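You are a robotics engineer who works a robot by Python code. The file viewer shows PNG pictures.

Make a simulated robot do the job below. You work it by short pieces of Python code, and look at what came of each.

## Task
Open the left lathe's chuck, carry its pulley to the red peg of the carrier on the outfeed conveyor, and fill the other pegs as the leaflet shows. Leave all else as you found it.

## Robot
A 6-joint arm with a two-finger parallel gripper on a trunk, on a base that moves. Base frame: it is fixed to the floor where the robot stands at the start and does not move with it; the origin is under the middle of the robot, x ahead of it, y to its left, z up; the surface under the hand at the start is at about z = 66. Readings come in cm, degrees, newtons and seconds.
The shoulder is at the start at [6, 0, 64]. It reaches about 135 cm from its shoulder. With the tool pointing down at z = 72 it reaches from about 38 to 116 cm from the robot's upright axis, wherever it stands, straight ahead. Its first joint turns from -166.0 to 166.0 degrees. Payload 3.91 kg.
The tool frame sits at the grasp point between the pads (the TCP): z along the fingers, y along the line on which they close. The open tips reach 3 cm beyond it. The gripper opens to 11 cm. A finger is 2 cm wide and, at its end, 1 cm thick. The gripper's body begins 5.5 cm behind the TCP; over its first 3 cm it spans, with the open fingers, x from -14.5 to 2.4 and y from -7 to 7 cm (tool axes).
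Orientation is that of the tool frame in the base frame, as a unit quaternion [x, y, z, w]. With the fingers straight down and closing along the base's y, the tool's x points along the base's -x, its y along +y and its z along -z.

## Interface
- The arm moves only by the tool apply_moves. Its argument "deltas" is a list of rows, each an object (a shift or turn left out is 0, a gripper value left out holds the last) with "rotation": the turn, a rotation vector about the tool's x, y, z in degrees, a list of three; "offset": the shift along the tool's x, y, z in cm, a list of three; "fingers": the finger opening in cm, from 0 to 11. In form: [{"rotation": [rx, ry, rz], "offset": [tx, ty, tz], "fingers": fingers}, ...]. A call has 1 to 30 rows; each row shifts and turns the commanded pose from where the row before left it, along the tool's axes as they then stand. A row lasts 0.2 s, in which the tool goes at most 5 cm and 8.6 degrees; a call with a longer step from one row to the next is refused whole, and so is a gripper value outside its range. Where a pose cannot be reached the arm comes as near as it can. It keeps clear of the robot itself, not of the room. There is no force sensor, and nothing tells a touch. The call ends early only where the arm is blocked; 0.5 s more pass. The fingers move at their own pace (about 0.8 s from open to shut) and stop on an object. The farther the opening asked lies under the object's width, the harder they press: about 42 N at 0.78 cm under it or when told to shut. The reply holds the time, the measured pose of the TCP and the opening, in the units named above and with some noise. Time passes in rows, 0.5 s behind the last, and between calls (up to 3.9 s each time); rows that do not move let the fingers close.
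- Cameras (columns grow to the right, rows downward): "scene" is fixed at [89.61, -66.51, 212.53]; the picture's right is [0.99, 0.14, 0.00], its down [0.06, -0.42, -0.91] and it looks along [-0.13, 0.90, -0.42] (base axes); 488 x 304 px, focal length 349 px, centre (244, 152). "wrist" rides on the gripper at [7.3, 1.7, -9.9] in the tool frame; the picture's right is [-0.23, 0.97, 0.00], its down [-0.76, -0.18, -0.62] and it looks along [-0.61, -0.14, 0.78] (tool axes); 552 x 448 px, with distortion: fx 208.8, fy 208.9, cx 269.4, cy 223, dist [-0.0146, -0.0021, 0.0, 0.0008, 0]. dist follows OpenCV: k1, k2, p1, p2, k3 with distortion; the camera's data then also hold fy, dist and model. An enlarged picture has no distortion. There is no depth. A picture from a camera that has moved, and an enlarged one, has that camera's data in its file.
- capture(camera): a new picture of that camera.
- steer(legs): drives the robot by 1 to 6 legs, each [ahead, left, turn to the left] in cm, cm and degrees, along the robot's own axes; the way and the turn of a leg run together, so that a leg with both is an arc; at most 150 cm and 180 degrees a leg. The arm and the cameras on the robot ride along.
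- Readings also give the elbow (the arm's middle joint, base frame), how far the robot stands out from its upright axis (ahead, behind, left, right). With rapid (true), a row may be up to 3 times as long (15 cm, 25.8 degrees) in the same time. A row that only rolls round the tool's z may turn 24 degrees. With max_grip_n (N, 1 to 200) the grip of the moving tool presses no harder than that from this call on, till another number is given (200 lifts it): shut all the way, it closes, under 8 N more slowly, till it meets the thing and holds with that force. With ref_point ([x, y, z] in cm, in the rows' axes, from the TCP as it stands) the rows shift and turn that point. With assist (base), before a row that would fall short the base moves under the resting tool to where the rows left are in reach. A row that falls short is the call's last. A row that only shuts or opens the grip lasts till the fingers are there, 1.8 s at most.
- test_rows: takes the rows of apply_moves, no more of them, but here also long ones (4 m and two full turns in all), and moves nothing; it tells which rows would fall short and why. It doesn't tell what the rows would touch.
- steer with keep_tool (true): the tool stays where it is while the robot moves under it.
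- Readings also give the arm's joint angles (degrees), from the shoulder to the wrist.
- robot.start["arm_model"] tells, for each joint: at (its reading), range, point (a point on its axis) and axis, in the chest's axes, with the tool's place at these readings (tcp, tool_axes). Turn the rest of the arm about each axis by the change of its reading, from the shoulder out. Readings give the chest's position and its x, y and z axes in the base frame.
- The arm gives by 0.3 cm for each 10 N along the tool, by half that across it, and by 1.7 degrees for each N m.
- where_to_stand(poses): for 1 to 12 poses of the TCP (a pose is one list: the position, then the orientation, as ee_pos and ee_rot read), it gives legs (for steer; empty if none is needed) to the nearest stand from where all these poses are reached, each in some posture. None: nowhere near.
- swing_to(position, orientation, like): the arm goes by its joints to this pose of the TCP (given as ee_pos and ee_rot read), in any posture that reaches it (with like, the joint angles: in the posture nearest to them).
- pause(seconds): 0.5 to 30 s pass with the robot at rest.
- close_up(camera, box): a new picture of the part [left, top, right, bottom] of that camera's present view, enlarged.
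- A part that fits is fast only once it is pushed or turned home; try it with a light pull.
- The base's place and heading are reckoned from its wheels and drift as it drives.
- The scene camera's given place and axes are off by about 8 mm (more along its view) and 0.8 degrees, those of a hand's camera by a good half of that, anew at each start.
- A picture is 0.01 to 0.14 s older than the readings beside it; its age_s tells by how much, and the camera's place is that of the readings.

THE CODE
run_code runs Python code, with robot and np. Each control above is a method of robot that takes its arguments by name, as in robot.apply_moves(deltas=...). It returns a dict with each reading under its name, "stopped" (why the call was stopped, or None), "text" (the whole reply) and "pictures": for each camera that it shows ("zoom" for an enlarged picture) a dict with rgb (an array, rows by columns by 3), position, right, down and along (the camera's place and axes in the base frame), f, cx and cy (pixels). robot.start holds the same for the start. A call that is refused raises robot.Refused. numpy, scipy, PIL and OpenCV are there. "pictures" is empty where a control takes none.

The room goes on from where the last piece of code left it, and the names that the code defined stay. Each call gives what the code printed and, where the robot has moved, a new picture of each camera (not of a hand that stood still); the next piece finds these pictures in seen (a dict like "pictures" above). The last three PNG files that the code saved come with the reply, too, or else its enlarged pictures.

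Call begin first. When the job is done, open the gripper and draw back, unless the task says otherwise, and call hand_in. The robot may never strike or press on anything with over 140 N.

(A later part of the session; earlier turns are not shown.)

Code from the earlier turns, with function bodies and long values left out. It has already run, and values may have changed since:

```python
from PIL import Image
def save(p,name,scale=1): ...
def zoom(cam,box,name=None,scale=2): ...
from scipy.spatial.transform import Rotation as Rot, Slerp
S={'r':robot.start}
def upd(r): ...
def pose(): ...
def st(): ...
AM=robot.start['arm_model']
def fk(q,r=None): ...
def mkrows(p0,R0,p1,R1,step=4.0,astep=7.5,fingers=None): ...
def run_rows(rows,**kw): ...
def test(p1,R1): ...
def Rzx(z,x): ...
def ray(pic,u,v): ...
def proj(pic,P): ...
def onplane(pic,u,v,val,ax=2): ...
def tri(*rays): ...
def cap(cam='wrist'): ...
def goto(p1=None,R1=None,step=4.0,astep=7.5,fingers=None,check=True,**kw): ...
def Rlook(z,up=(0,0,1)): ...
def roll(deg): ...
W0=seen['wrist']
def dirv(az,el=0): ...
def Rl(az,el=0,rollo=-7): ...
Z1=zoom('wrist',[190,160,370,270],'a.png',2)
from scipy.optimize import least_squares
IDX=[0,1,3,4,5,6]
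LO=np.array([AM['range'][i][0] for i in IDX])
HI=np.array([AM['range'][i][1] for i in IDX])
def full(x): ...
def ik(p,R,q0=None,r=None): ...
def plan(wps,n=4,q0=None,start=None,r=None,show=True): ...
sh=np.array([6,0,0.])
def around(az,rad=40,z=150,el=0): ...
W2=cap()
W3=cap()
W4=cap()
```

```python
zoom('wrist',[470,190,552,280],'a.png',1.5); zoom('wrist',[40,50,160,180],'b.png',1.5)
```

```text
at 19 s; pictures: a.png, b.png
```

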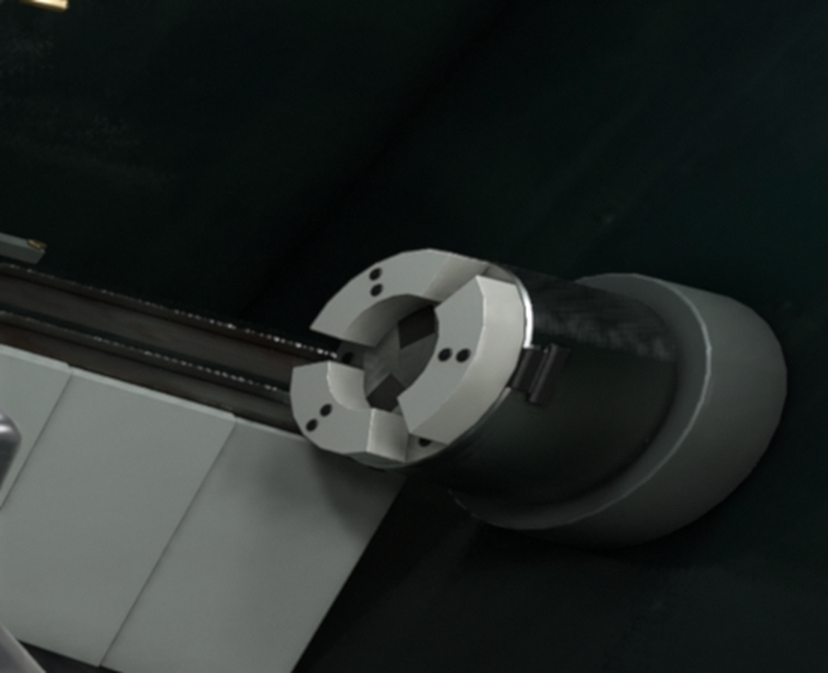

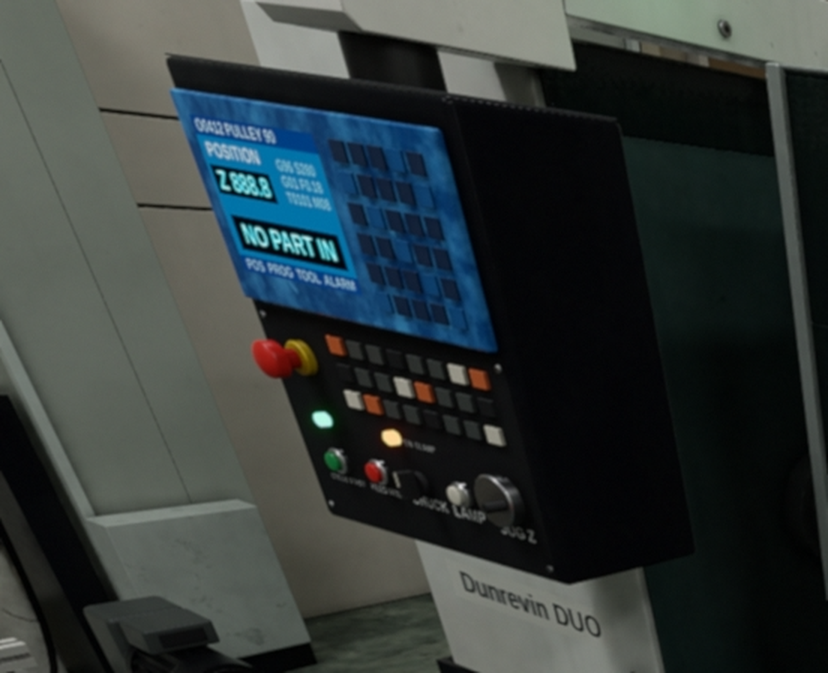

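```python
zoom('wrist',[85,125,120,155],'a.png',1.5)
plan([around(-120,42,150,5),around(-80,42,150,5),around(-40,38,150,5),around(0,36,150,5),around(40,40,150,5),around(80,42,150,5)],1)
```

```text
[120. -29.  90.  -0.  23. 160.] err 0.0 elbow [ 18.  21. 118.] wrist [ -5. -19. 148.]
-
[ 80. -29.  90.  -0.  23. 160.] err 0.0 elbow [  2.  24. 118.] wrist [ 10. -21. 148.]
-
[ 40. -32.  92.   0.  25. 160.] err 0.0 elbow [-15.  18. 117.] wrist [ 19. -11. 148.]
-
[  0. -33.  92.   0.  26. 160.] err 0.0 elbow [-23.   0. 116.] wrist [ 22.  -0. 148.]
-
[-40. -30.  91.   0.  24. 160.] err 0.0 elbow [-14. -17. 117.] wrist [ 21.  13. 148.]
-
[-80. -29.  90.   0.  23. 160.] err 0.0 elbow [  2. -24. 118.] wrist [ 10.  21. 148.]
-
at 19 s; pictures: a.png
```

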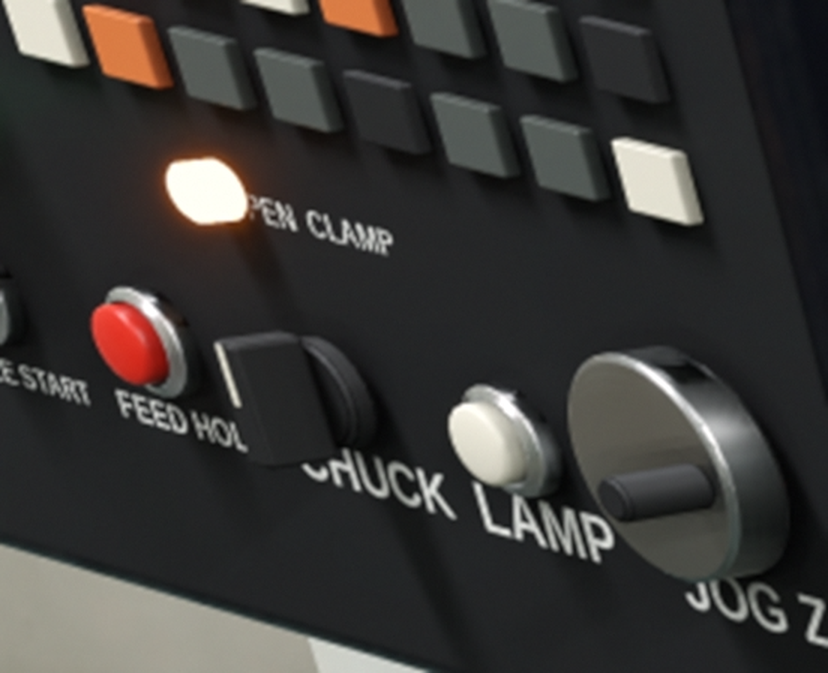

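```python
for a in [around(-120,42,150,5),around(-80,42,150,5),around(-40,36,150,5),around(0,36,150,5)]: goto(*a)
W5=cap()
goto(*around(40,40,150,0)); W6=cap(); save(W6,'a.png',2)
goto(*around(80,42,150,0)); W7=cap(); save(W7,'b.png',2)
goto(*around(125,42,150,0)); W8=cap(); save(W8,'c.png',2); st()
```

```text
t 35.1 pos [-18.06, 34.53, 149.96] rot [0.211, 0.674, 0.431, -0.561] w 11.01 
 q [-124.9, -27.6, 0.0, 87.7, 0.3, 29.9, 159.5] base [-0.11, -0.08, -0.0] elbow [19.41, -19.26, 118.69] out [30.5, 30.5, 40.7, 30.5] stopped None
at 35 s; pictures: scene, wrist, a.png, b.png, c.png
```

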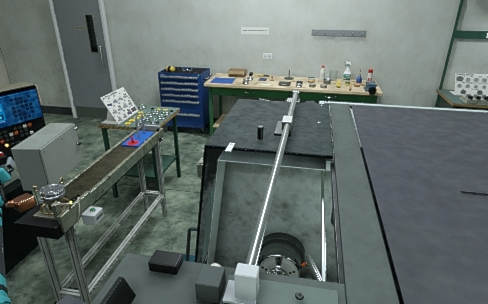

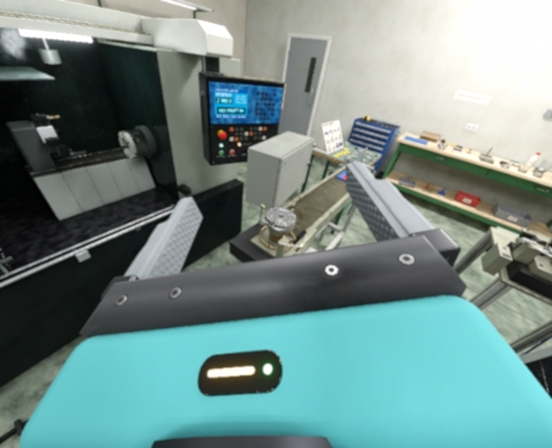

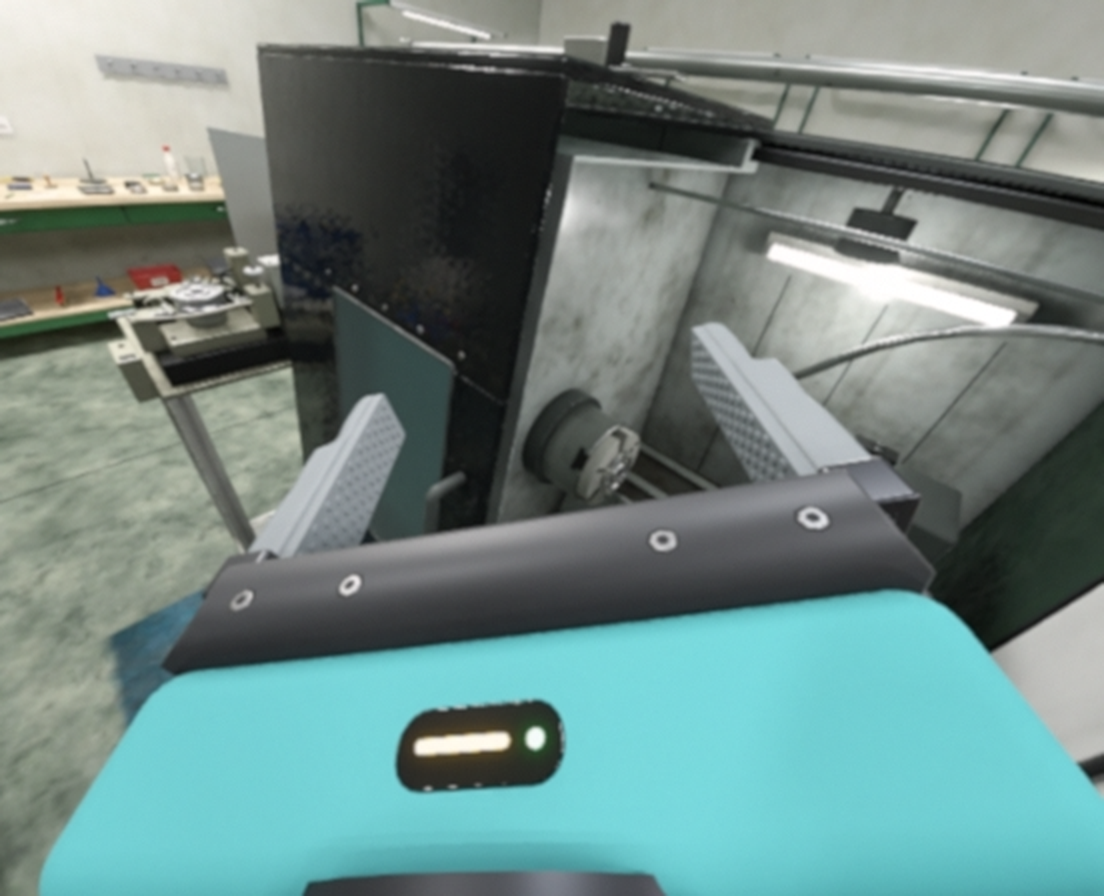

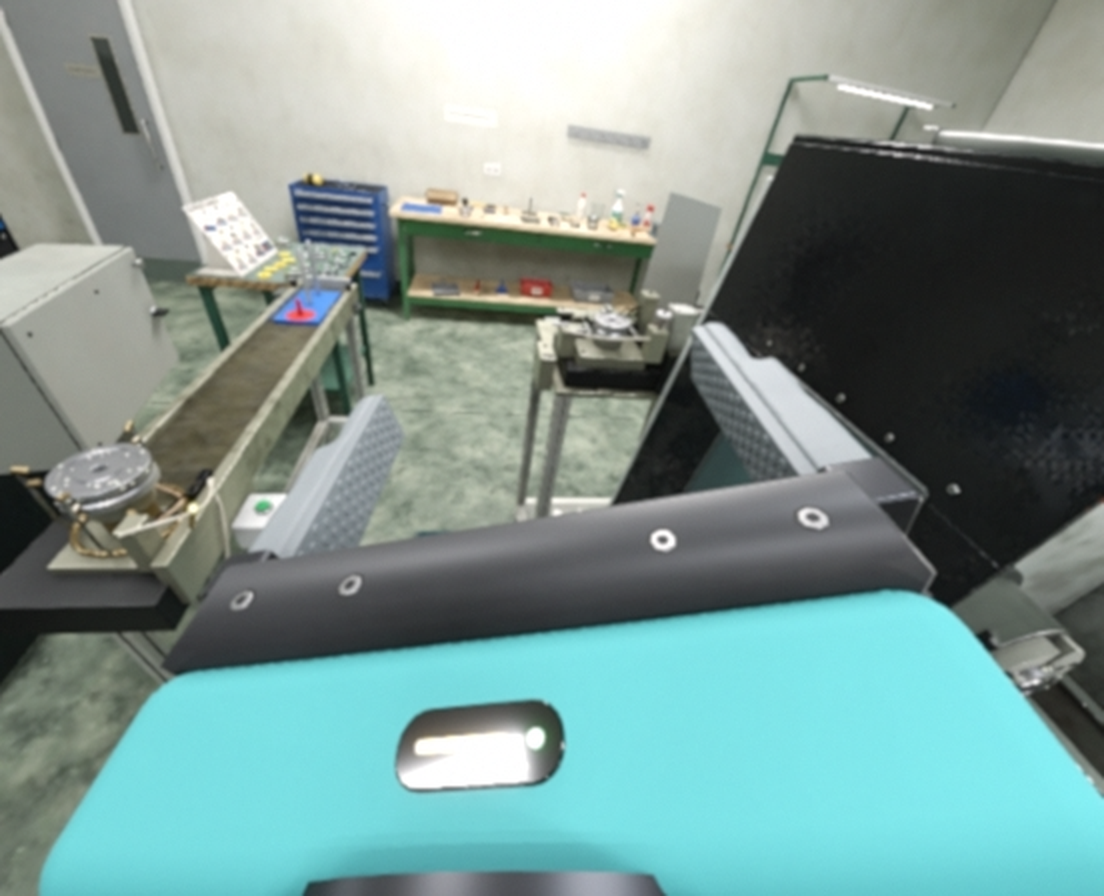

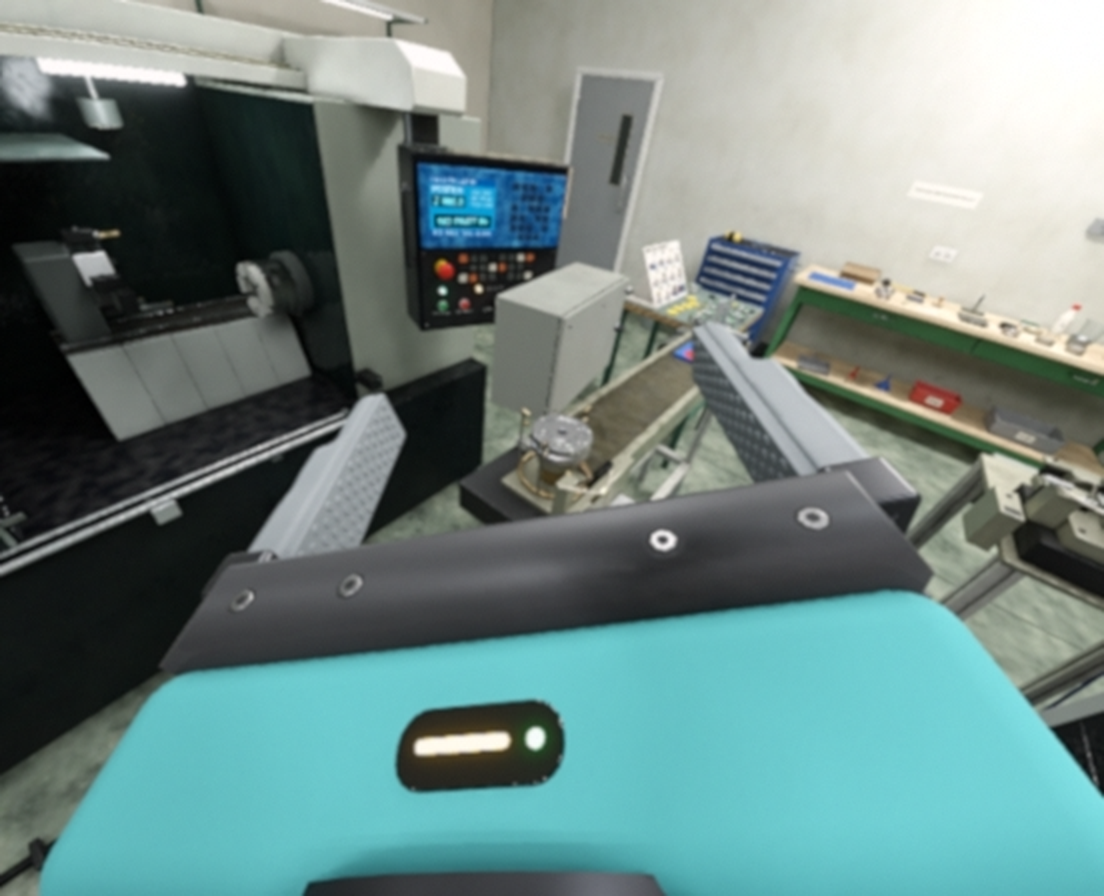

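```python
SC=robot.start['pictures']['scene']
print('red peg',tri(ray(SC,132.8,142.6),ray(W7,150,157.5)))
print('blow',tri(ray(SC,52.5,191.5),ray(W7,51,232),ray(W8,281,217)))
print('air btn',tri(ray(SC,92.5,209.5),ray(W7,131,253.5)))
print('table far right corner',tri(ray(SC,180,108),ray(W7,183,125.5)))
print('table near left corner',tri(ray(SC,98.5,124),ray(W7,94,136.5)))
print('chuck',tri(ray(robot.start['pictures']['wrist'],494,256),ray(W6,311,229),ray(W0,151,212)))
print('gauge corner',tri(ray(W6,55,160),ray(W7,267,162)))
print('switch',tri(ray(Z1,285,273),ray(W2,43,347)))
print('door btn',tri(ray(Z1,373,201),ray(W2,84,285)))
for nm,(u,v) in {'gauge leg':(262,252),'gauge leg2':(272,259),'table leg':(185,192),'lathe corner':(306,251)}.items(): print(nm,onplane(W7,u,v,0))
for nm,(u,v) in {'conv leg':(165,216),'table leg':(179,177),'table leg2':(116,197)}.items(): print(nm,onplane(SC,u,v,0))
```

```text
red peg (array([-40.91, 188.54,  93.14]), [1.2, 1.2])
blow (array([-45.2 ,  92.03, 104.88]), [0.68, 1.0, 0.58])
air btn (array([-24.96,  94.63,  92.07]), [0.05, 0.05])
table far right corner (array([-35.37, 302.73,  86.49]), [2.1, 2.1])
table near left corner (array([-96.59, 234.01,  90.42]), [1.18, 1.18])
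chuck (array([ 92.43,  44.02, 102.5 ]), [0.53, 1.95, 1.44])
gauge corner (array([ 38.15, 157.27, 105.88]), [0.66, 0.66])
switch (array([ 41.16, -44.32, 119.1 ]), [0.11, 0.11])
door btn (array([ 40.54, -53.29, 123.38]), [0.12, 0.12])
gauge leg [ 48.21 177.46   0.  ]
gauge leg2 [ 56.9  167.35   0.  ]
table leg [-41.64 295.02   0.  ]
lathe corner [ 96.   175.91   0.  ]
conv leg [-32.33 217.31   0.  ]
table leg [-43.14 298.77   0.  ]
table leg2 [-99.25 244.49   0.  ]
at 35 s; pictures: none, as the robot has not moved
```

```python
goto(*around(80,42,150,0)); goto(*around(40,40,148,0))
plan([([42,15,135],Rl(15,-8))],2)
goto([42,15,135],Rl(15,-8)); st(); W9=cap(); save(W9,'a.png',2)
```

```text
[-34. -34.  99. -13.  29. 172.] err 0.3 elbow [-18. -16. 116.] wrist [ 21.  11. 143.]
[-24. -36. 105. -13.  29. 172.] err 1.8 elbow [-22. -13. 115.] wrist [ 23.   8. 138.]
-
Traceback (most recent call last):
  File "code18", line 3, in <module>
    goto([42,15,135],Rl(15,-8)); st(); W9=cap(); save(W9,'a.png',2)
    ~~~~^^^^^^^^^^^^^^^^^^^^^^^
  File "code6", line 8, in goto
    if 'every row is in reach' not in t: raise Exception(t)
                                         ^^^^^^^^^^^^^^^^^^
Exception: would fall short: row 3, 4, 5 (row 3: joint 6 at its end (1 is at the shoulder); short by 2.3 cm and 4.0 degrees; another posture of the arm reaches the last pose; with assist the robot looks for a place from which the rows are in reach)
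at 40 s; pictures: scene, wrist
```

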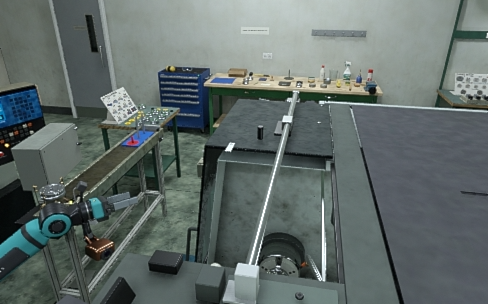

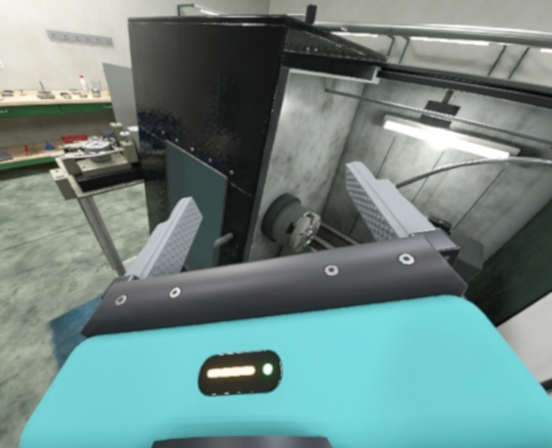

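```python
st(); ZH=zoom('scene',[40,175,150,270],'a.png',2.5)
```

```text
t 40.2 pos [36.48, 25.69, 147.8] rot [0.61, 0.354, 0.699, -0.12] w 11.01 
 q [-40.7, -30.7, 0.0, 91.9, -1.8, 28.5, 161.2] base [-0.11, -0.08, -0.0] elbow [-14.11, -17.13, 117.05] out [42.9, 30.5, 32.6, 30.5] stopped None
at 40 s; pictures: a.png
```

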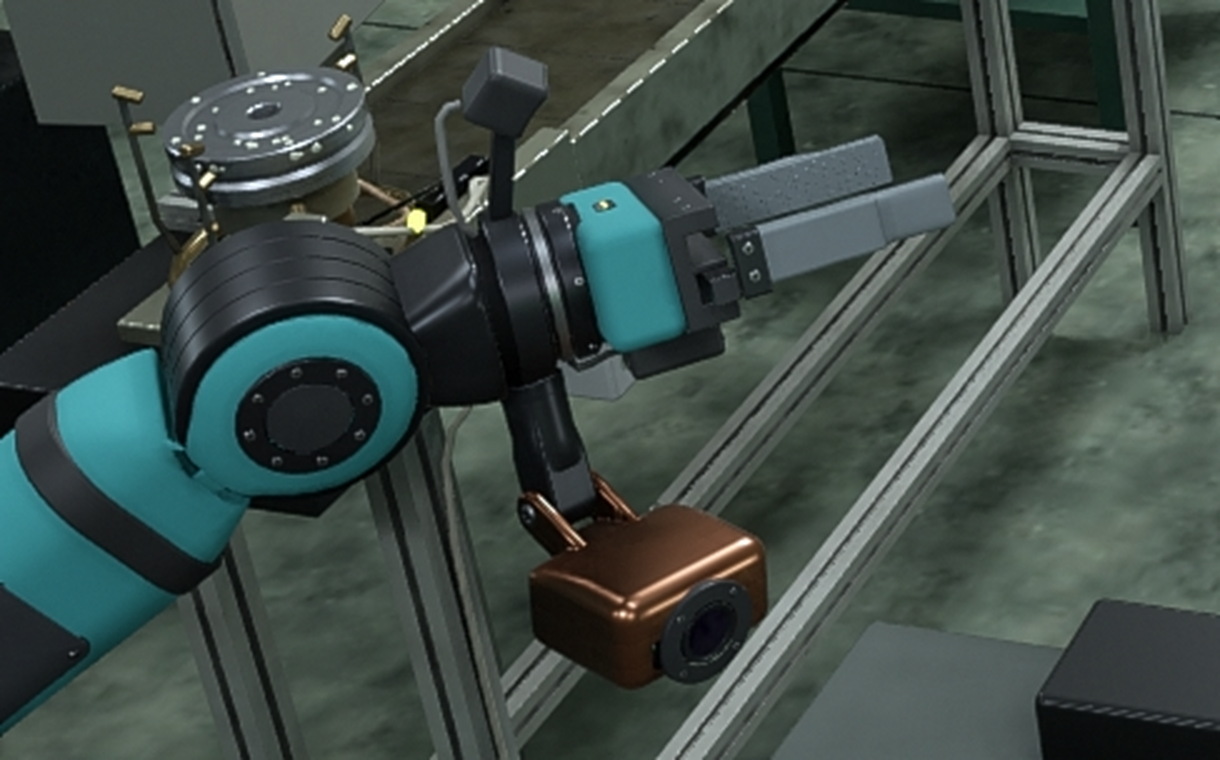

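```python
def Rd(az,el,rl=0):  # camera below / toward the robot, tool x pointing down/back
    z=dirv(az,el); x=dirv(az,el-90)
    return Rzx(z,x)*Rot.from_rotvec([0,0,np.radians(rl)])
def saveR(p,name,scale=2):
    im=Image.fromarray(p['rgb'][::-1,::-1]); im.resize((int(im.width*scale),int(im.height*scale)),Image.LANCZOS).save(name)
roll(-160)
plan([([42,15,135],Rd(15,-55))],3)
goto([42,15,135],Rd(15,-55)); st(); W9=cap(); save(W9,'a.png',2)
```

```text
[-35. -29.  88.  -3.  49.   5.] err 0.0 elbow [-14. -14. 118.] wrist [ 22.  12. 150.]
[-30. -26.  85.  -4.  68.   8.] err 0.0 elbow [-13. -11. 119.] wrist [ 25.  12. 152.]
[-25. -22.  82.  -6.  85.   9.] err 0.0 elbow [-10.  -7. 121.] wrist [ 31.  12. 152.]
-
t 44.8 pos [41.93, 15.13, 134.92] rot [-0.123, 0.946, 0.043, 0.296] w 11.01 
 q [-26.0, -22.1, 0.0, 82.5, -6.0, 85.1, 9.9] base [-0.11, -0.08, -0.0] elbow [-10.08, -7.99, 120.56] out [48.9, 30.5, 30.5, 30.5] stopped None
at 45 s; pictures: scene, wrist, a.png
```

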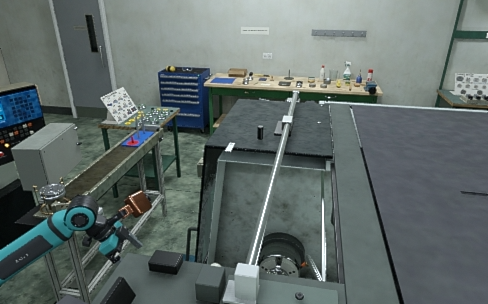

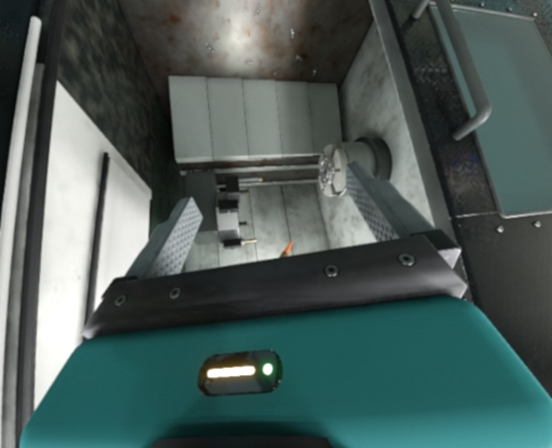

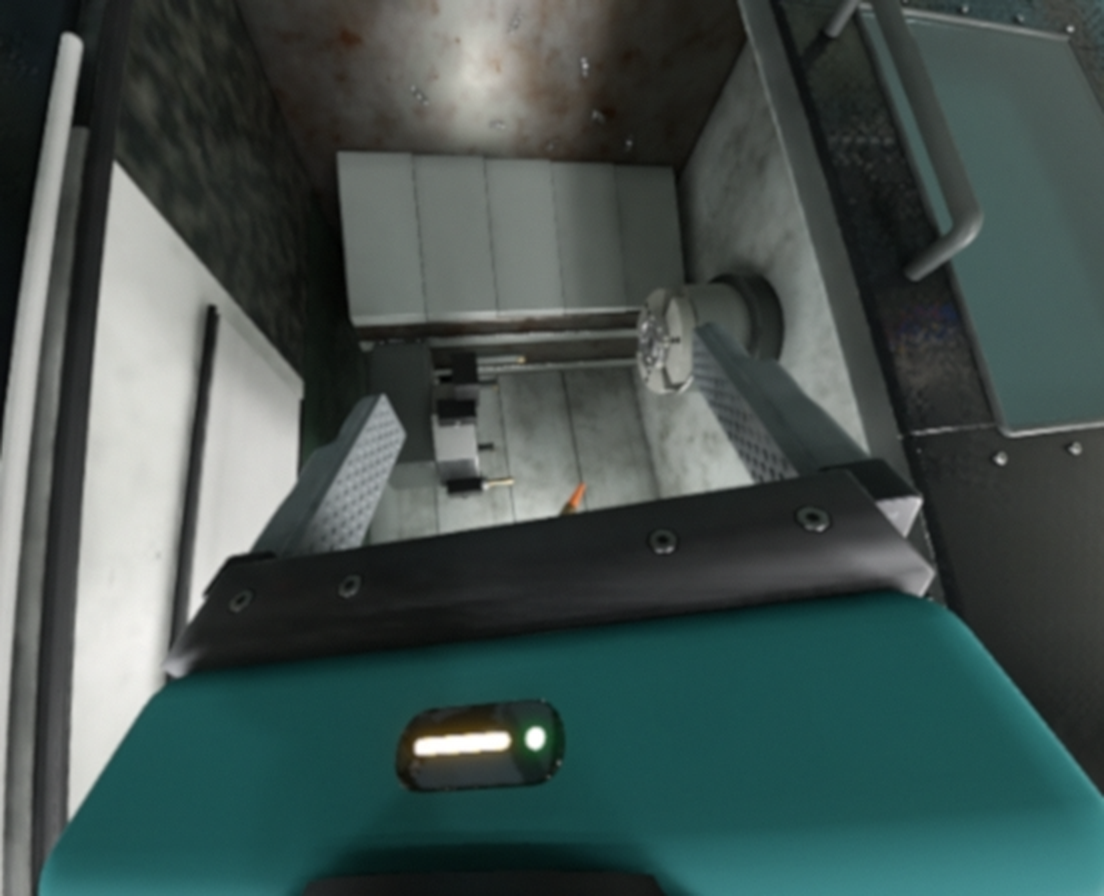

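```python
Z9=zoom('wrist',[305,130,365,210],'b.png',2)
goto([48,3,118],Rd(20,-35)); st(); W10=cap(); save(W10,'a.png',2)
```

```text
t 46.5 pos [48.05, 3.06, 117.93] rot [-0.154, 0.873, 0.079, 0.455] w 11.01 
 q [5.8, -31.5, 0.0, 112.8, 27.6, 50.0, -34.1] base [-0.11, -0.08, -0.0] elbow [-20.99, 2.78, 116.73] out [53.1, 30.5, 30.5, 30.5] stopped None
at 47 s; pictures: scene, wrist, b.png, a.png
```

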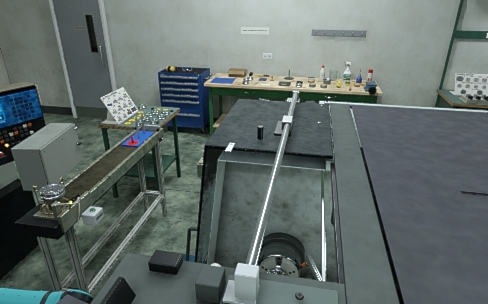

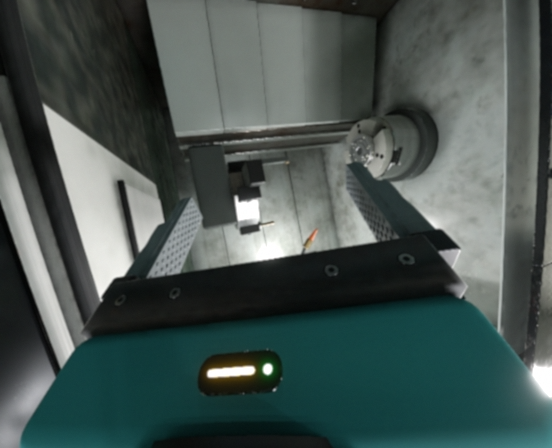

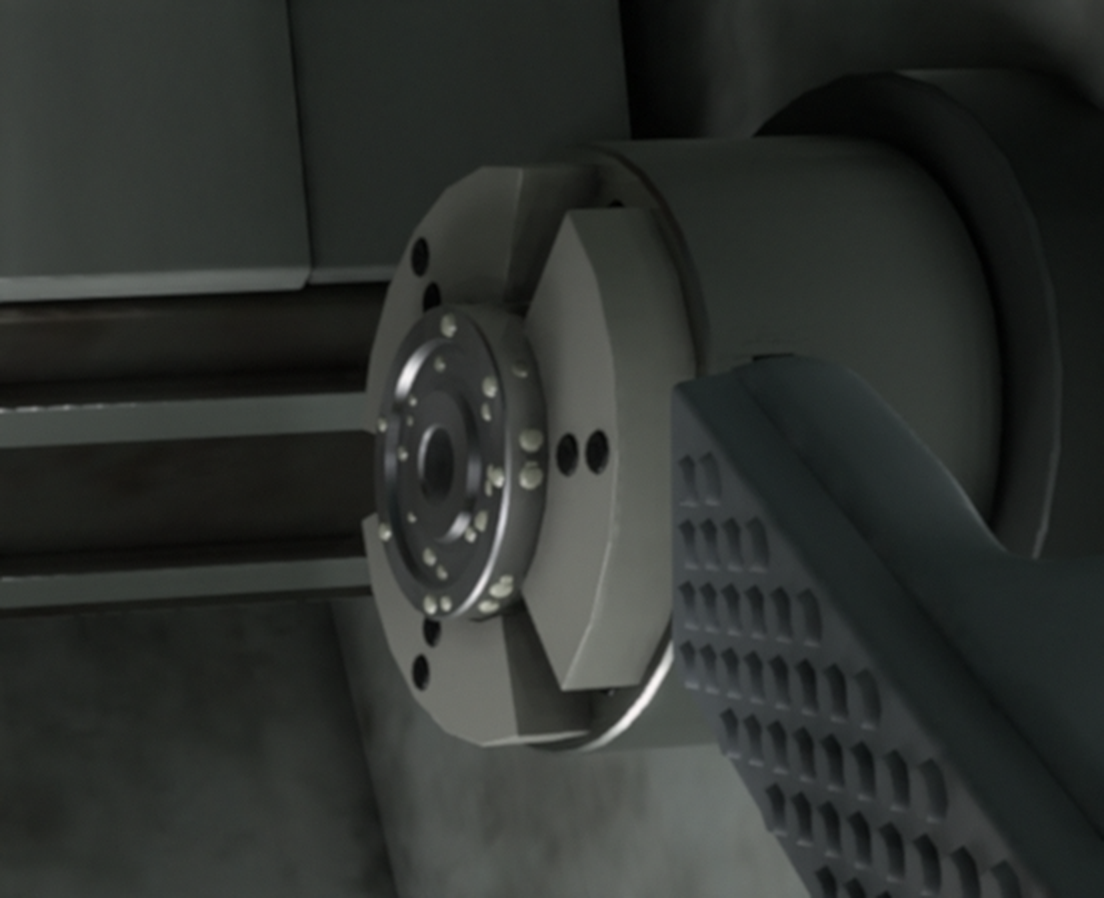

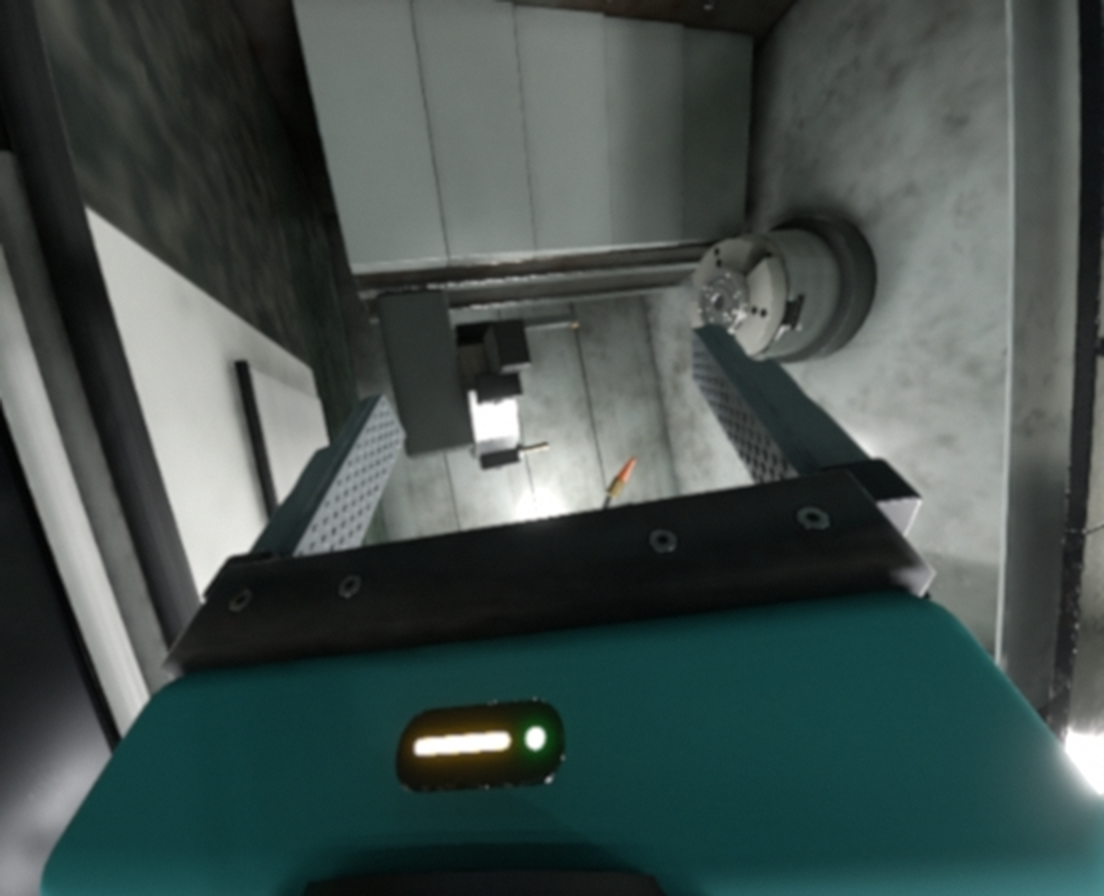

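```python
Z10=zoom('wrist',[335,105,405,190],'a.png',2)
print('nozzle',tri(ray(W9,292,242.5),ray(W10,317.5,229),ray(W0,187,156)))
print('tool top',tri(ray(W9,256,241),ray(W10,274,222.5),ray(W0,220,162)))
print('boring bar',tri(ray(W9,263,179.5),ray(W10,289,162)))
print('right wall white corner',tri(ray(W9,56.5,81),ray(W10,42.5,102.5)))
print('right wall white corner2',tri(ray(W9,151,190),ray(W10,156,183.5)))
print('way cover front corner',tri(ray(W9,336.5,84),ray(W10,376,19)))
print('way cover top corner',tri(ray(W9,176,163),ray(W10,177,137)))
print('turret block',tri(ray(W9,215,173),ray(W10,221,145.5)))
print('door handle',tri(ray(W9,487,108),ray(W0,27,247)))
```

```text
nozzle (array([ 96.58,  27.78, 125.58]), [0.11, 0.09, 0.09])
tool top (array([104.4 ,  16.58, 121.5 ]), [0.44, 0.44, 0.56])
boring bar (array([ 90.93,  20.56, 105.  ]), [0.23, 0.23])
right wall white corner (array([ 53.35, -10.55, 107.19]), [0.11, 0.11])
right wall white corner2 (array([ 88.54, -13.33, 106.27]), [0.0, 0.0])
way cover front corner (array([88.71, 54.36, 67.39]), [0.29, 0.29])
way cover top corner (array([92.79, -7.4 , 94.53]), [0.1, 0.1])
turret block (array([100.94,   3.85,  94.87]), [0.33, 0.33])
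door handle (array([ 53.81,  53.86, 116.59]), [0.62, 0.62])
at 47 s; pictures: a.png
```

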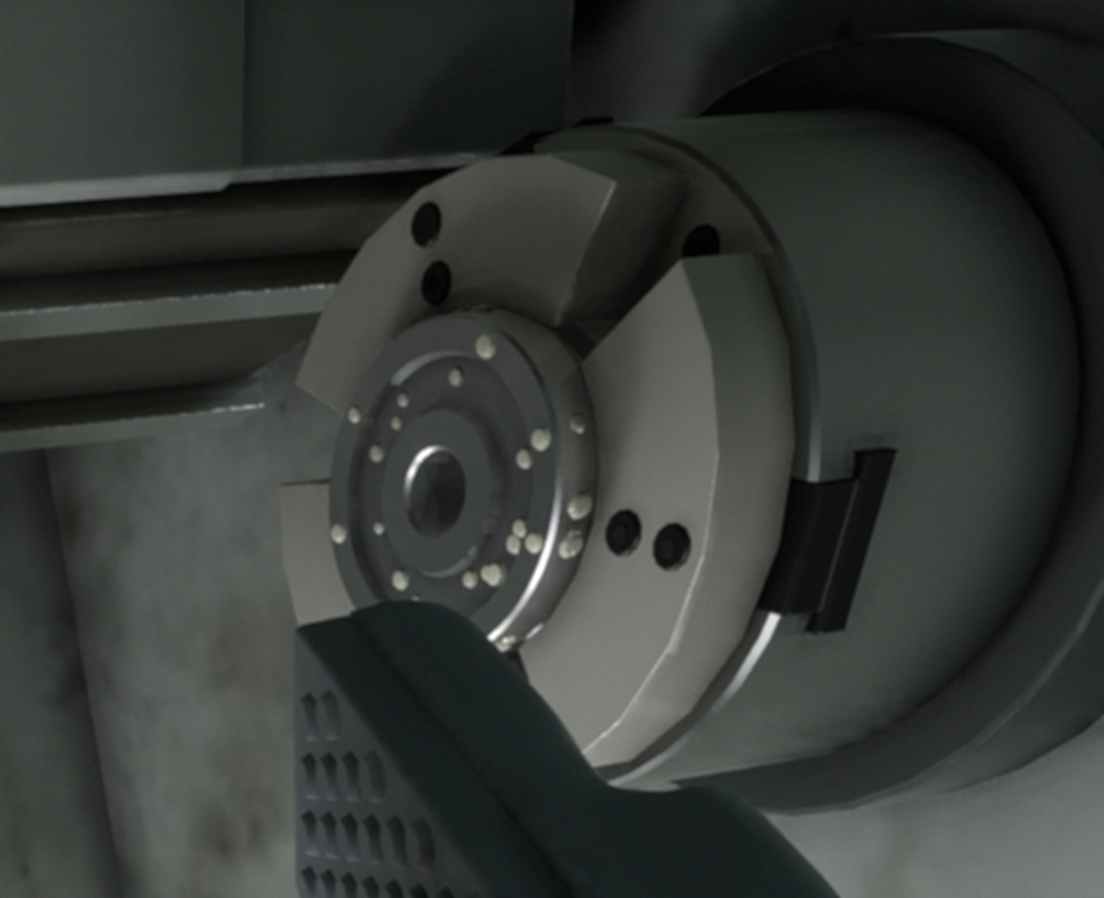

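```python
ZT10=zoom('wrist',[195,135,330,255],'a.png',2)
plan([([56,25,112],Rd(0,-30))],2)
goto([56,25,112],Rd(0,-30)); st(); W11=cap(); save(W11,'b.png',2)
```

```text
[-20. -27. 115. -15.  37.  18.] err 0.0 elbow [-16.  -8. 119.] wrist [ 35.  11. 126.]
[-37. -18. 112. -50.  44.  61.] err 0.0 elbow [ -5.  -8. 122.] wrist [ 38.  25. 122.]
-
t 49.2 pos [56.19, 24.83, 112.03] rot [0.0, 0.865, 0.0, 0.501] w 11.01 
 q [-37.6, -18.4, 0.0, 112.6, -50.1, 43.7, 61.8] base [-0.11, -0.08, -0.0] elbow [-5.18, -8.56, 121.62] out [59.2, 30.5, 33.8, 30.5] stopped None
at 49 s; pictures: scene, wrist, a.png, b.png
```

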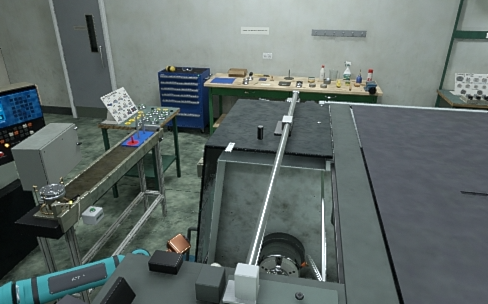

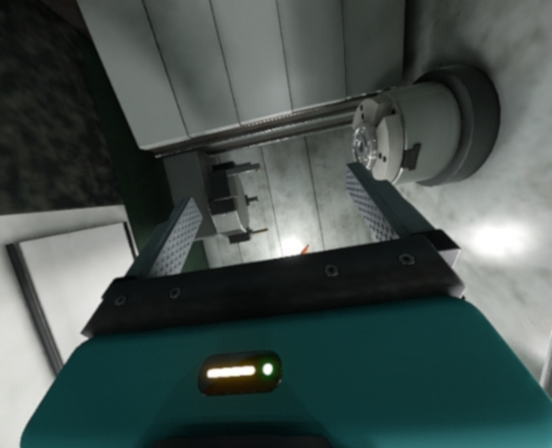

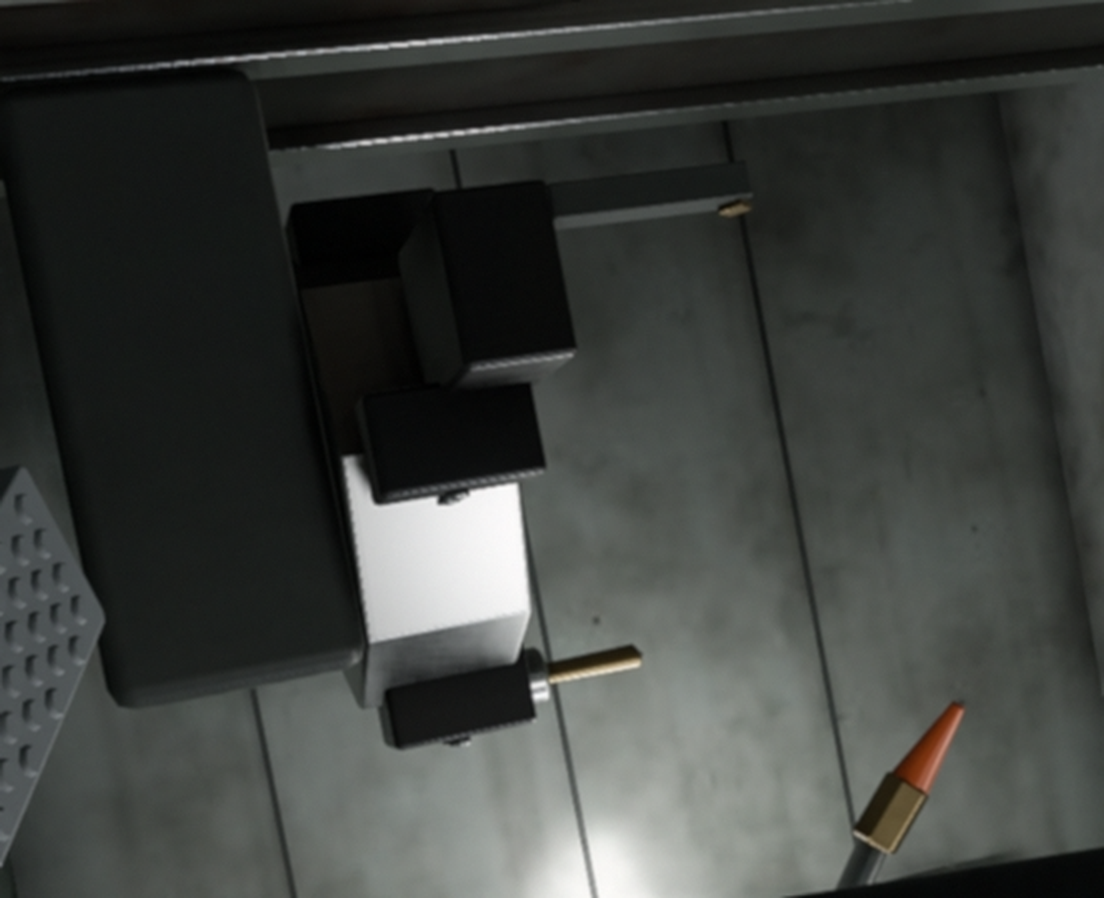

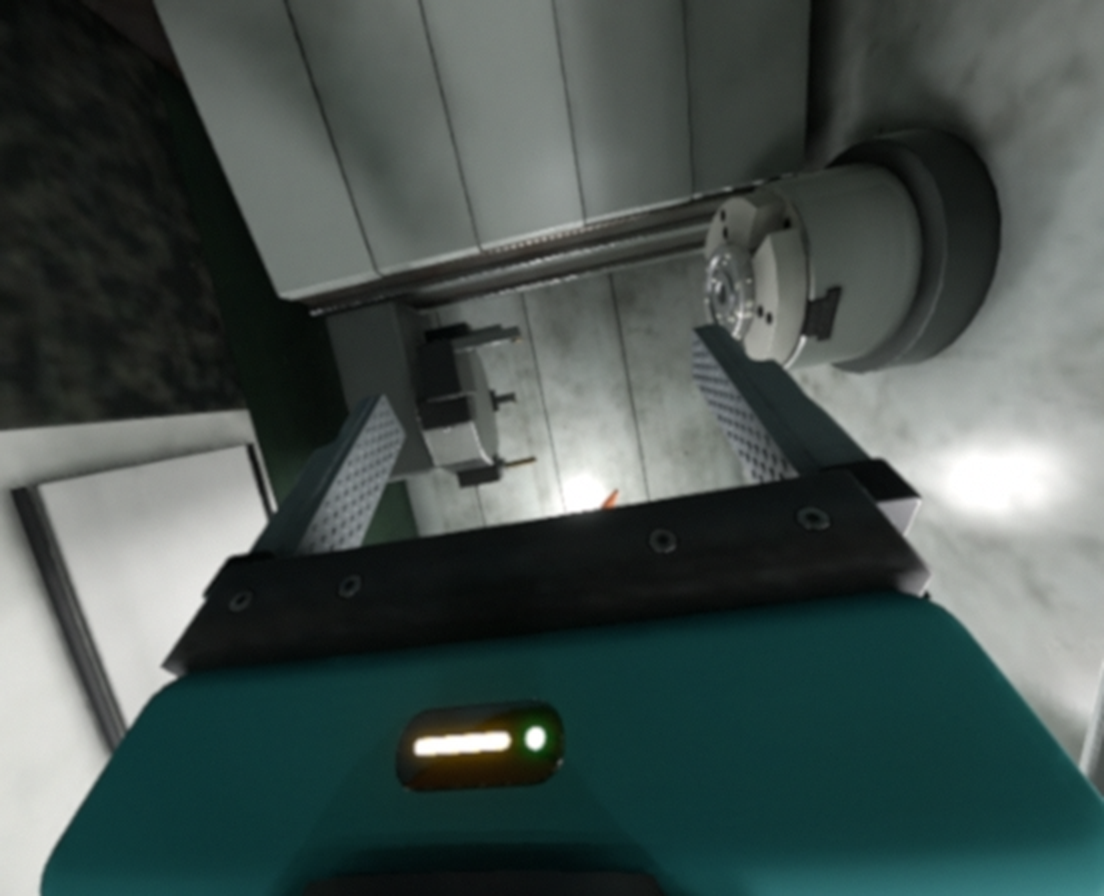

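```python
ZT11=zoom('wrist',[185,140,320,260],'a.png',2); Z11=zoom('wrist',[340,95,420,190],'b.png',2)
```

```text
at 49 s; pictures: a.png, b.png
```

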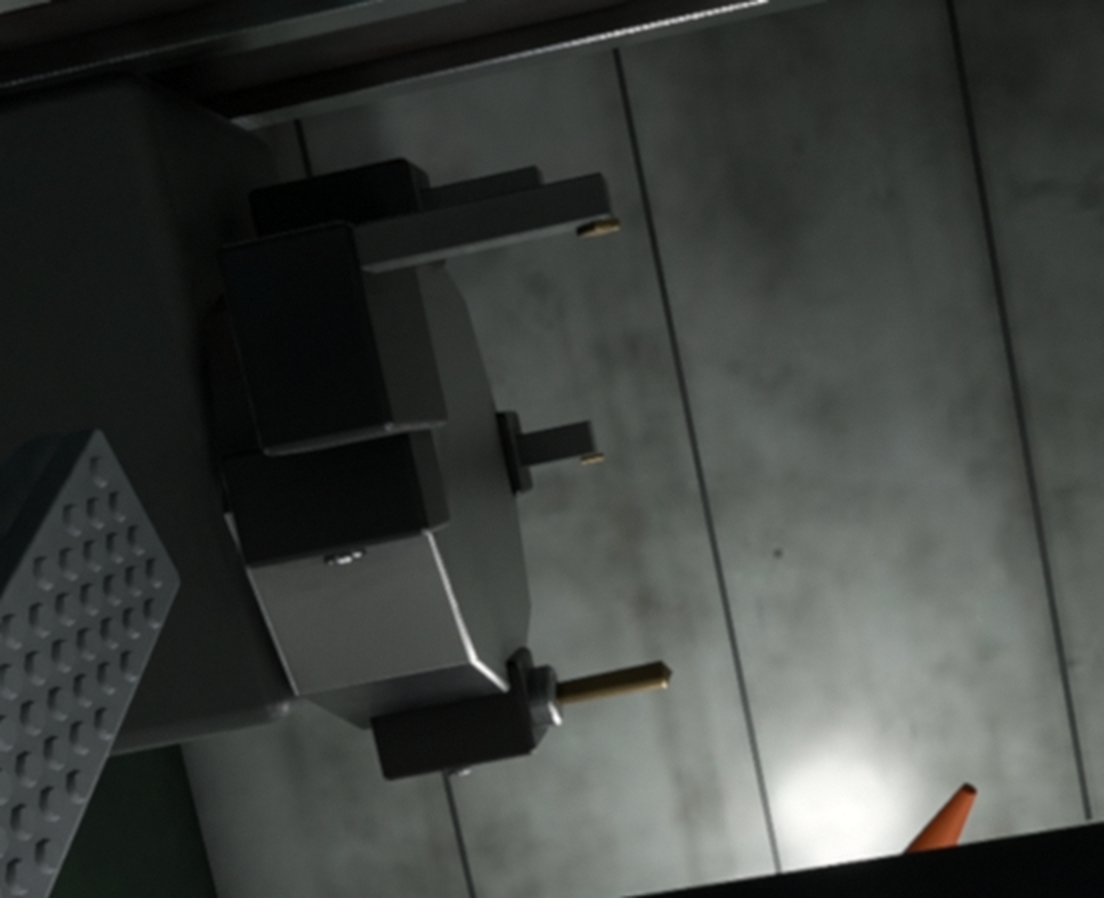

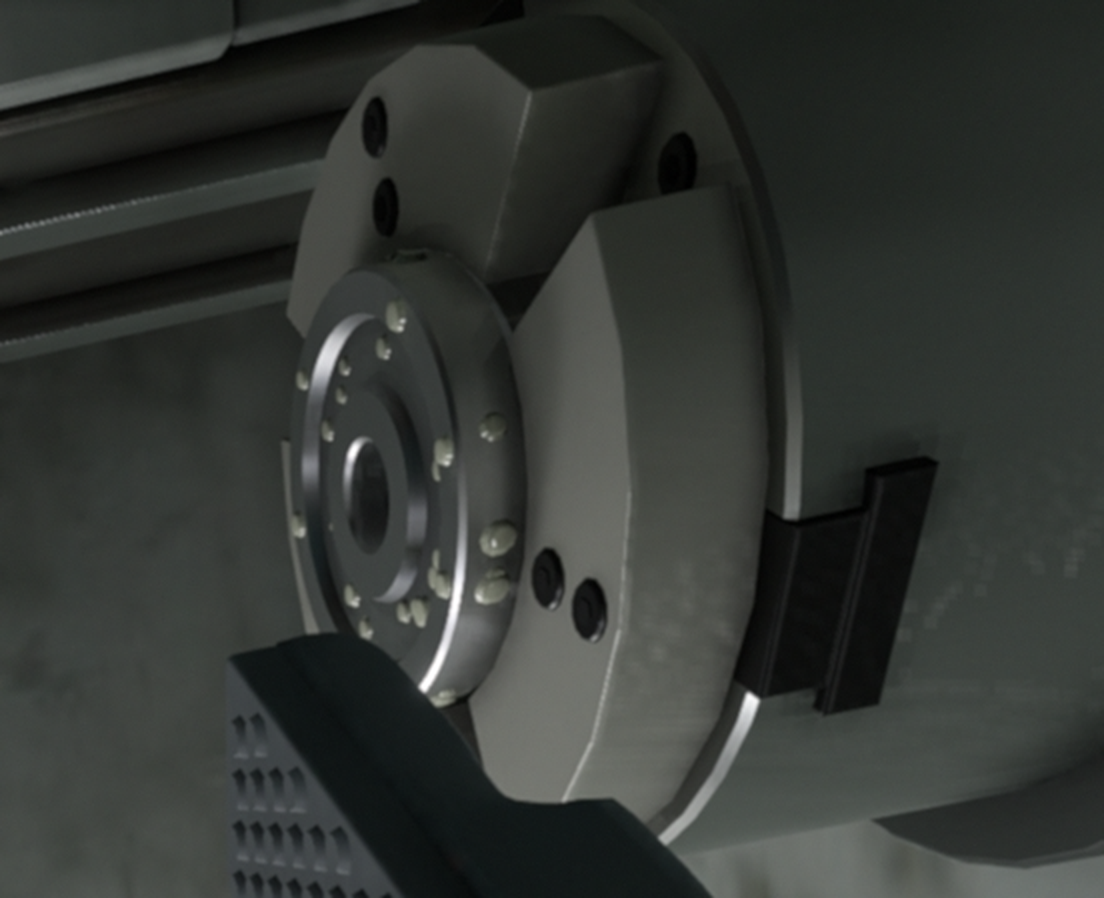

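```python
def r2(p,u,v,s=2): return ray(p,(u+.5)/s-.5,(v+.5)/s-.5)
print('insert',tri(r2(ZT10,735,208),r2(ZT11,598,228)))
print('bar end corner',tri(r2(ZT10,745,162),r2(ZT11,601,174)))
print('holder corner',tri(r2(ZT10,575,350),r2(ZT11,388,427)))
print('holder corner2',tri(r2(ZT10,543,182),r2(ZT11,351,225)))
print('holder corner3',tri(r2(ZT10,465,368),r2(ZT11,265,453)))
print('drill',tri(r2(ZT10,641,657),r2(ZT11,671,675)))
print('nozzle',tri(r2(ZT10,958,703),r2(ZT11,969,787)))
print('bore',tri(r2(Z9,436,463),r2(Z10,435,491),r2(Z11,366,495)))
for nm,a,b,c in [('scr1',(567,454),(623,532),(547,578)),('scr2',(598,451),(671,546),(589,609)),('scr3',(420,256),(426,223),(374,127)),('scr4',(432,299),(436,283),(385,207)),('jawcorner',(568,210),(682,259),(592,213)),('jawcorner2',(521,168),(616,181),(530,92)),('drop',(448,324),(485,346),(396,316)),('drop2',(384,533),(338,534),(297,524))]:
    print(nm,tri(r2(Z9,*a),r2(Z10,*b),r2(Z11,*c)))
```

```text
insert (array([ 91.09,  19.78, 105.11]), [0.06, 0.06])
bar end corner (array([ 90.5 ,  20.27, 103.67]), [0.04, 0.04])
holder corner (array([ 89.63,  12.55, 109.59]), [0.01, 0.01])
holder corner2 (array([ 90.14,  12.65, 103.54]), [0.01, 0.01])
holder corner3 (array([ 89.63,   8.61, 109.61]), [0.02, 0.02])
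drill (array([106.61,  16.76, 121.5 ]), [0.01, 0.01])
nozzle (array([ 97.18,  27.72, 125.56]), [0.01, 0.01])
bore (array([ 88.6 ,  40.93, 105.2 ]), [0.17, 0.2, 0.04])
scr1 (array([ 83.88,  42.43, 107.97]), [0.15, 0.19, 0.04])
scr2 (array([ 82.52,  42.54, 108.76]), [0.16, 0.2, 0.04])
scr3 (array([88.74, 42.1 , 98.01]), [0.16, 0.18, 0.03])
scr4 (array([88.66, 42.08, 99.62]), [0.19, 0.22, 0.04])
jawcorner (array([ 80.93,  42.66, 102.4 ]), [0.15, 0.19, 0.04])
jawcorner2 (array([82.42, 42.53, 99.85]), [0.14, 0.18, 0.05])
drop (array([ 85.95,  41.06, 102.31]), [0.17, 0.21, 0.05])
drop2 (array([ 92.77,  40.7 , 105.04]), [0.15, 0.19, 0.05])
at 49 s; pictures: none, as the robot has not moved
```

```python
pH=np.array([36.48,25.69,147.8]); RH=Rot.from_quat([0.61,0.354,0.699,-0.12])
print(RH.as_matrix())
def toolpt(u,v,yy):
    o,d=r2(ZH,u,v,2.5); o=RH.inv().apply(o-pH); d=RH.inv().apply(d); return o+d*(yy-o[1])/d[1]
print('cam in tool',RH.inv().apply(ZH['position']-pH))
for nm,u,v,yy in [('near tip top',945,175,6.5),('near tip bot',955,222,6.5),('far tip top',878,135,-5.5),('far tip bot',892,180,-5.5),('cam top',497,48,0.2),('cam front',547,88,3.2),('cam back',463,112,3.2),('cam topnear',515,82,3.2),('cam bot',518,138,3.2),('box near front top',632,615,4),('box near front bot',632,688,4),('box near back top',530,572,4),('box near back bot',533,640,4),('box far front top',765,545,-4),('wrist ctr',310,415,5),('wrist rim',310,315,5),('wrist rim',200,415,5),('wrist left',165,330,2),('bracket',530,500,2)]:
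    print(nm,toolpt(u,v,yy))
```

```text
[[-0.23  0.6   0.77]
 [ 0.26 -0.72  0.64]
 [ 0.94  0.35  0.01]]
cam in tool [ 24.26 120.84 -17.96]
near tip top [1.85 6.5  2.95]
near tip bot [-0.11  6.5   2.9 ]
far tip top [ 2.06 -5.5   2.78]
far tip bot [-0.05 -5.5   2.9 ]
cam top [ 10.52   0.2  -11.32]
cam front [  8.88   3.2  -10.14]
cam back [  8.8    3.2  -13.18]
cam topnear [  9.42   3.2  -11.17]
cam bot [  7.29   3.2  -11.56]
box near front top [-11.96   4.   -11.96]
box near front bot [-14.76   4.   -12.61]
box near back top [ -9.     4.   -15.01]
box near back bot [-11.6    4.   -15.51]
box far front top [-13.45  -4.    -5.9 ]
wrist ctr [ -0.41   5.   -20.68]
wrist rim [  3.18   5.   -19.83]
wrist rim [  0.76   5.   -24.  ]
wrist left [  3.58   2.   -24.5 ]
bracket [ -6.82   2.   -14.31]
at 49 s; pictures: none, as the robot has not moved
```

```python
wps=[([44,8,120],Rd(0,-30)),([36,-20,122],Rd(-10,-20)),([26,-44,120],Rd(-4.4,-10)),([39,-44,119],Rd(-4.4,0,60)),([39,-44,119],Rd(-4.4,0,0))]
plan(wps,3)
```

```text
[-34. -25. 114. -44.  44.  53.] err 0.0 elbow [-11. -11. 120.] wrist [ 34.  19. 125.]
[-29. -30. 115. -36.  45.  42.] err 0.0 elbow [-17. -12. 117.] wrist [ 30.  14. 128.]
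[-21. -36. 114. -25.  46.  29.] err 0.0 elbow [-23. -11. 115.] wrist [ 26.   8. 130.]
-
[  1. -40. 116.  -3.  41.   3.] err 0.0 elbow [-29.   1. 112.] wrist [ 23.  -0. 130.]
[ 32. -41. 117.  33.  45. -36.] err 0.0 elbow [-24.  19. 112.] wrist [ 20.  -8. 129.]
[ 57. -38. 116.  56.  56. -60.] err 0.0 elbow [-12.  27. 114.] wrist [ 17. -17. 129.]
-
[ 74. -32. 116.  69.  69. -76.] err 0.0 elbow [ -2.  27. 117.] wrist [ 13. -25. 127.]
[ 84. -25. 113.  76.  78. -86.] err 0.0 elbow [  4.  20. 120.] wrist [ 10. -34. 125.]
[ 90. -16. 110.  80.  85. -92.] err 0.0 elbow [  6.  12. 122.] wrist [  6. -42. 124.]
-
[ 85. -16. 111.  84.  81. -74.] err 0.0 elbow [  5.  12. 122.] wrist [ 10. -43. 122.]
[ 79. -15. 112.  88.  76. -56.] err 0.0 elbow [  4.  11. 122.] wrist [ 14. -43. 121.]
[ 73. -14. 113.  93.  69. -39.] err 0.0 elbow [  3.  10. 122.] wrist [ 19. -42. 119.]
-
[ 73. -14. 113.  93.  69. -59.] err 0.0 elbow [  3.  10. 122.] wrist [ 19. -42. 119.]
[ 73. -14. 113.  93.  69. -79.] err 0.0 elbow [  3.  10. 122.] wrist [ 19. -42. 119.]
[ 73. -14. 113.  93.  69. -99.] err 0.0 elbow [  3.  10. 122.] wrist [ 19. -42. 119.]
-
at 49 s; pictures: none, as the robot has not moved
```

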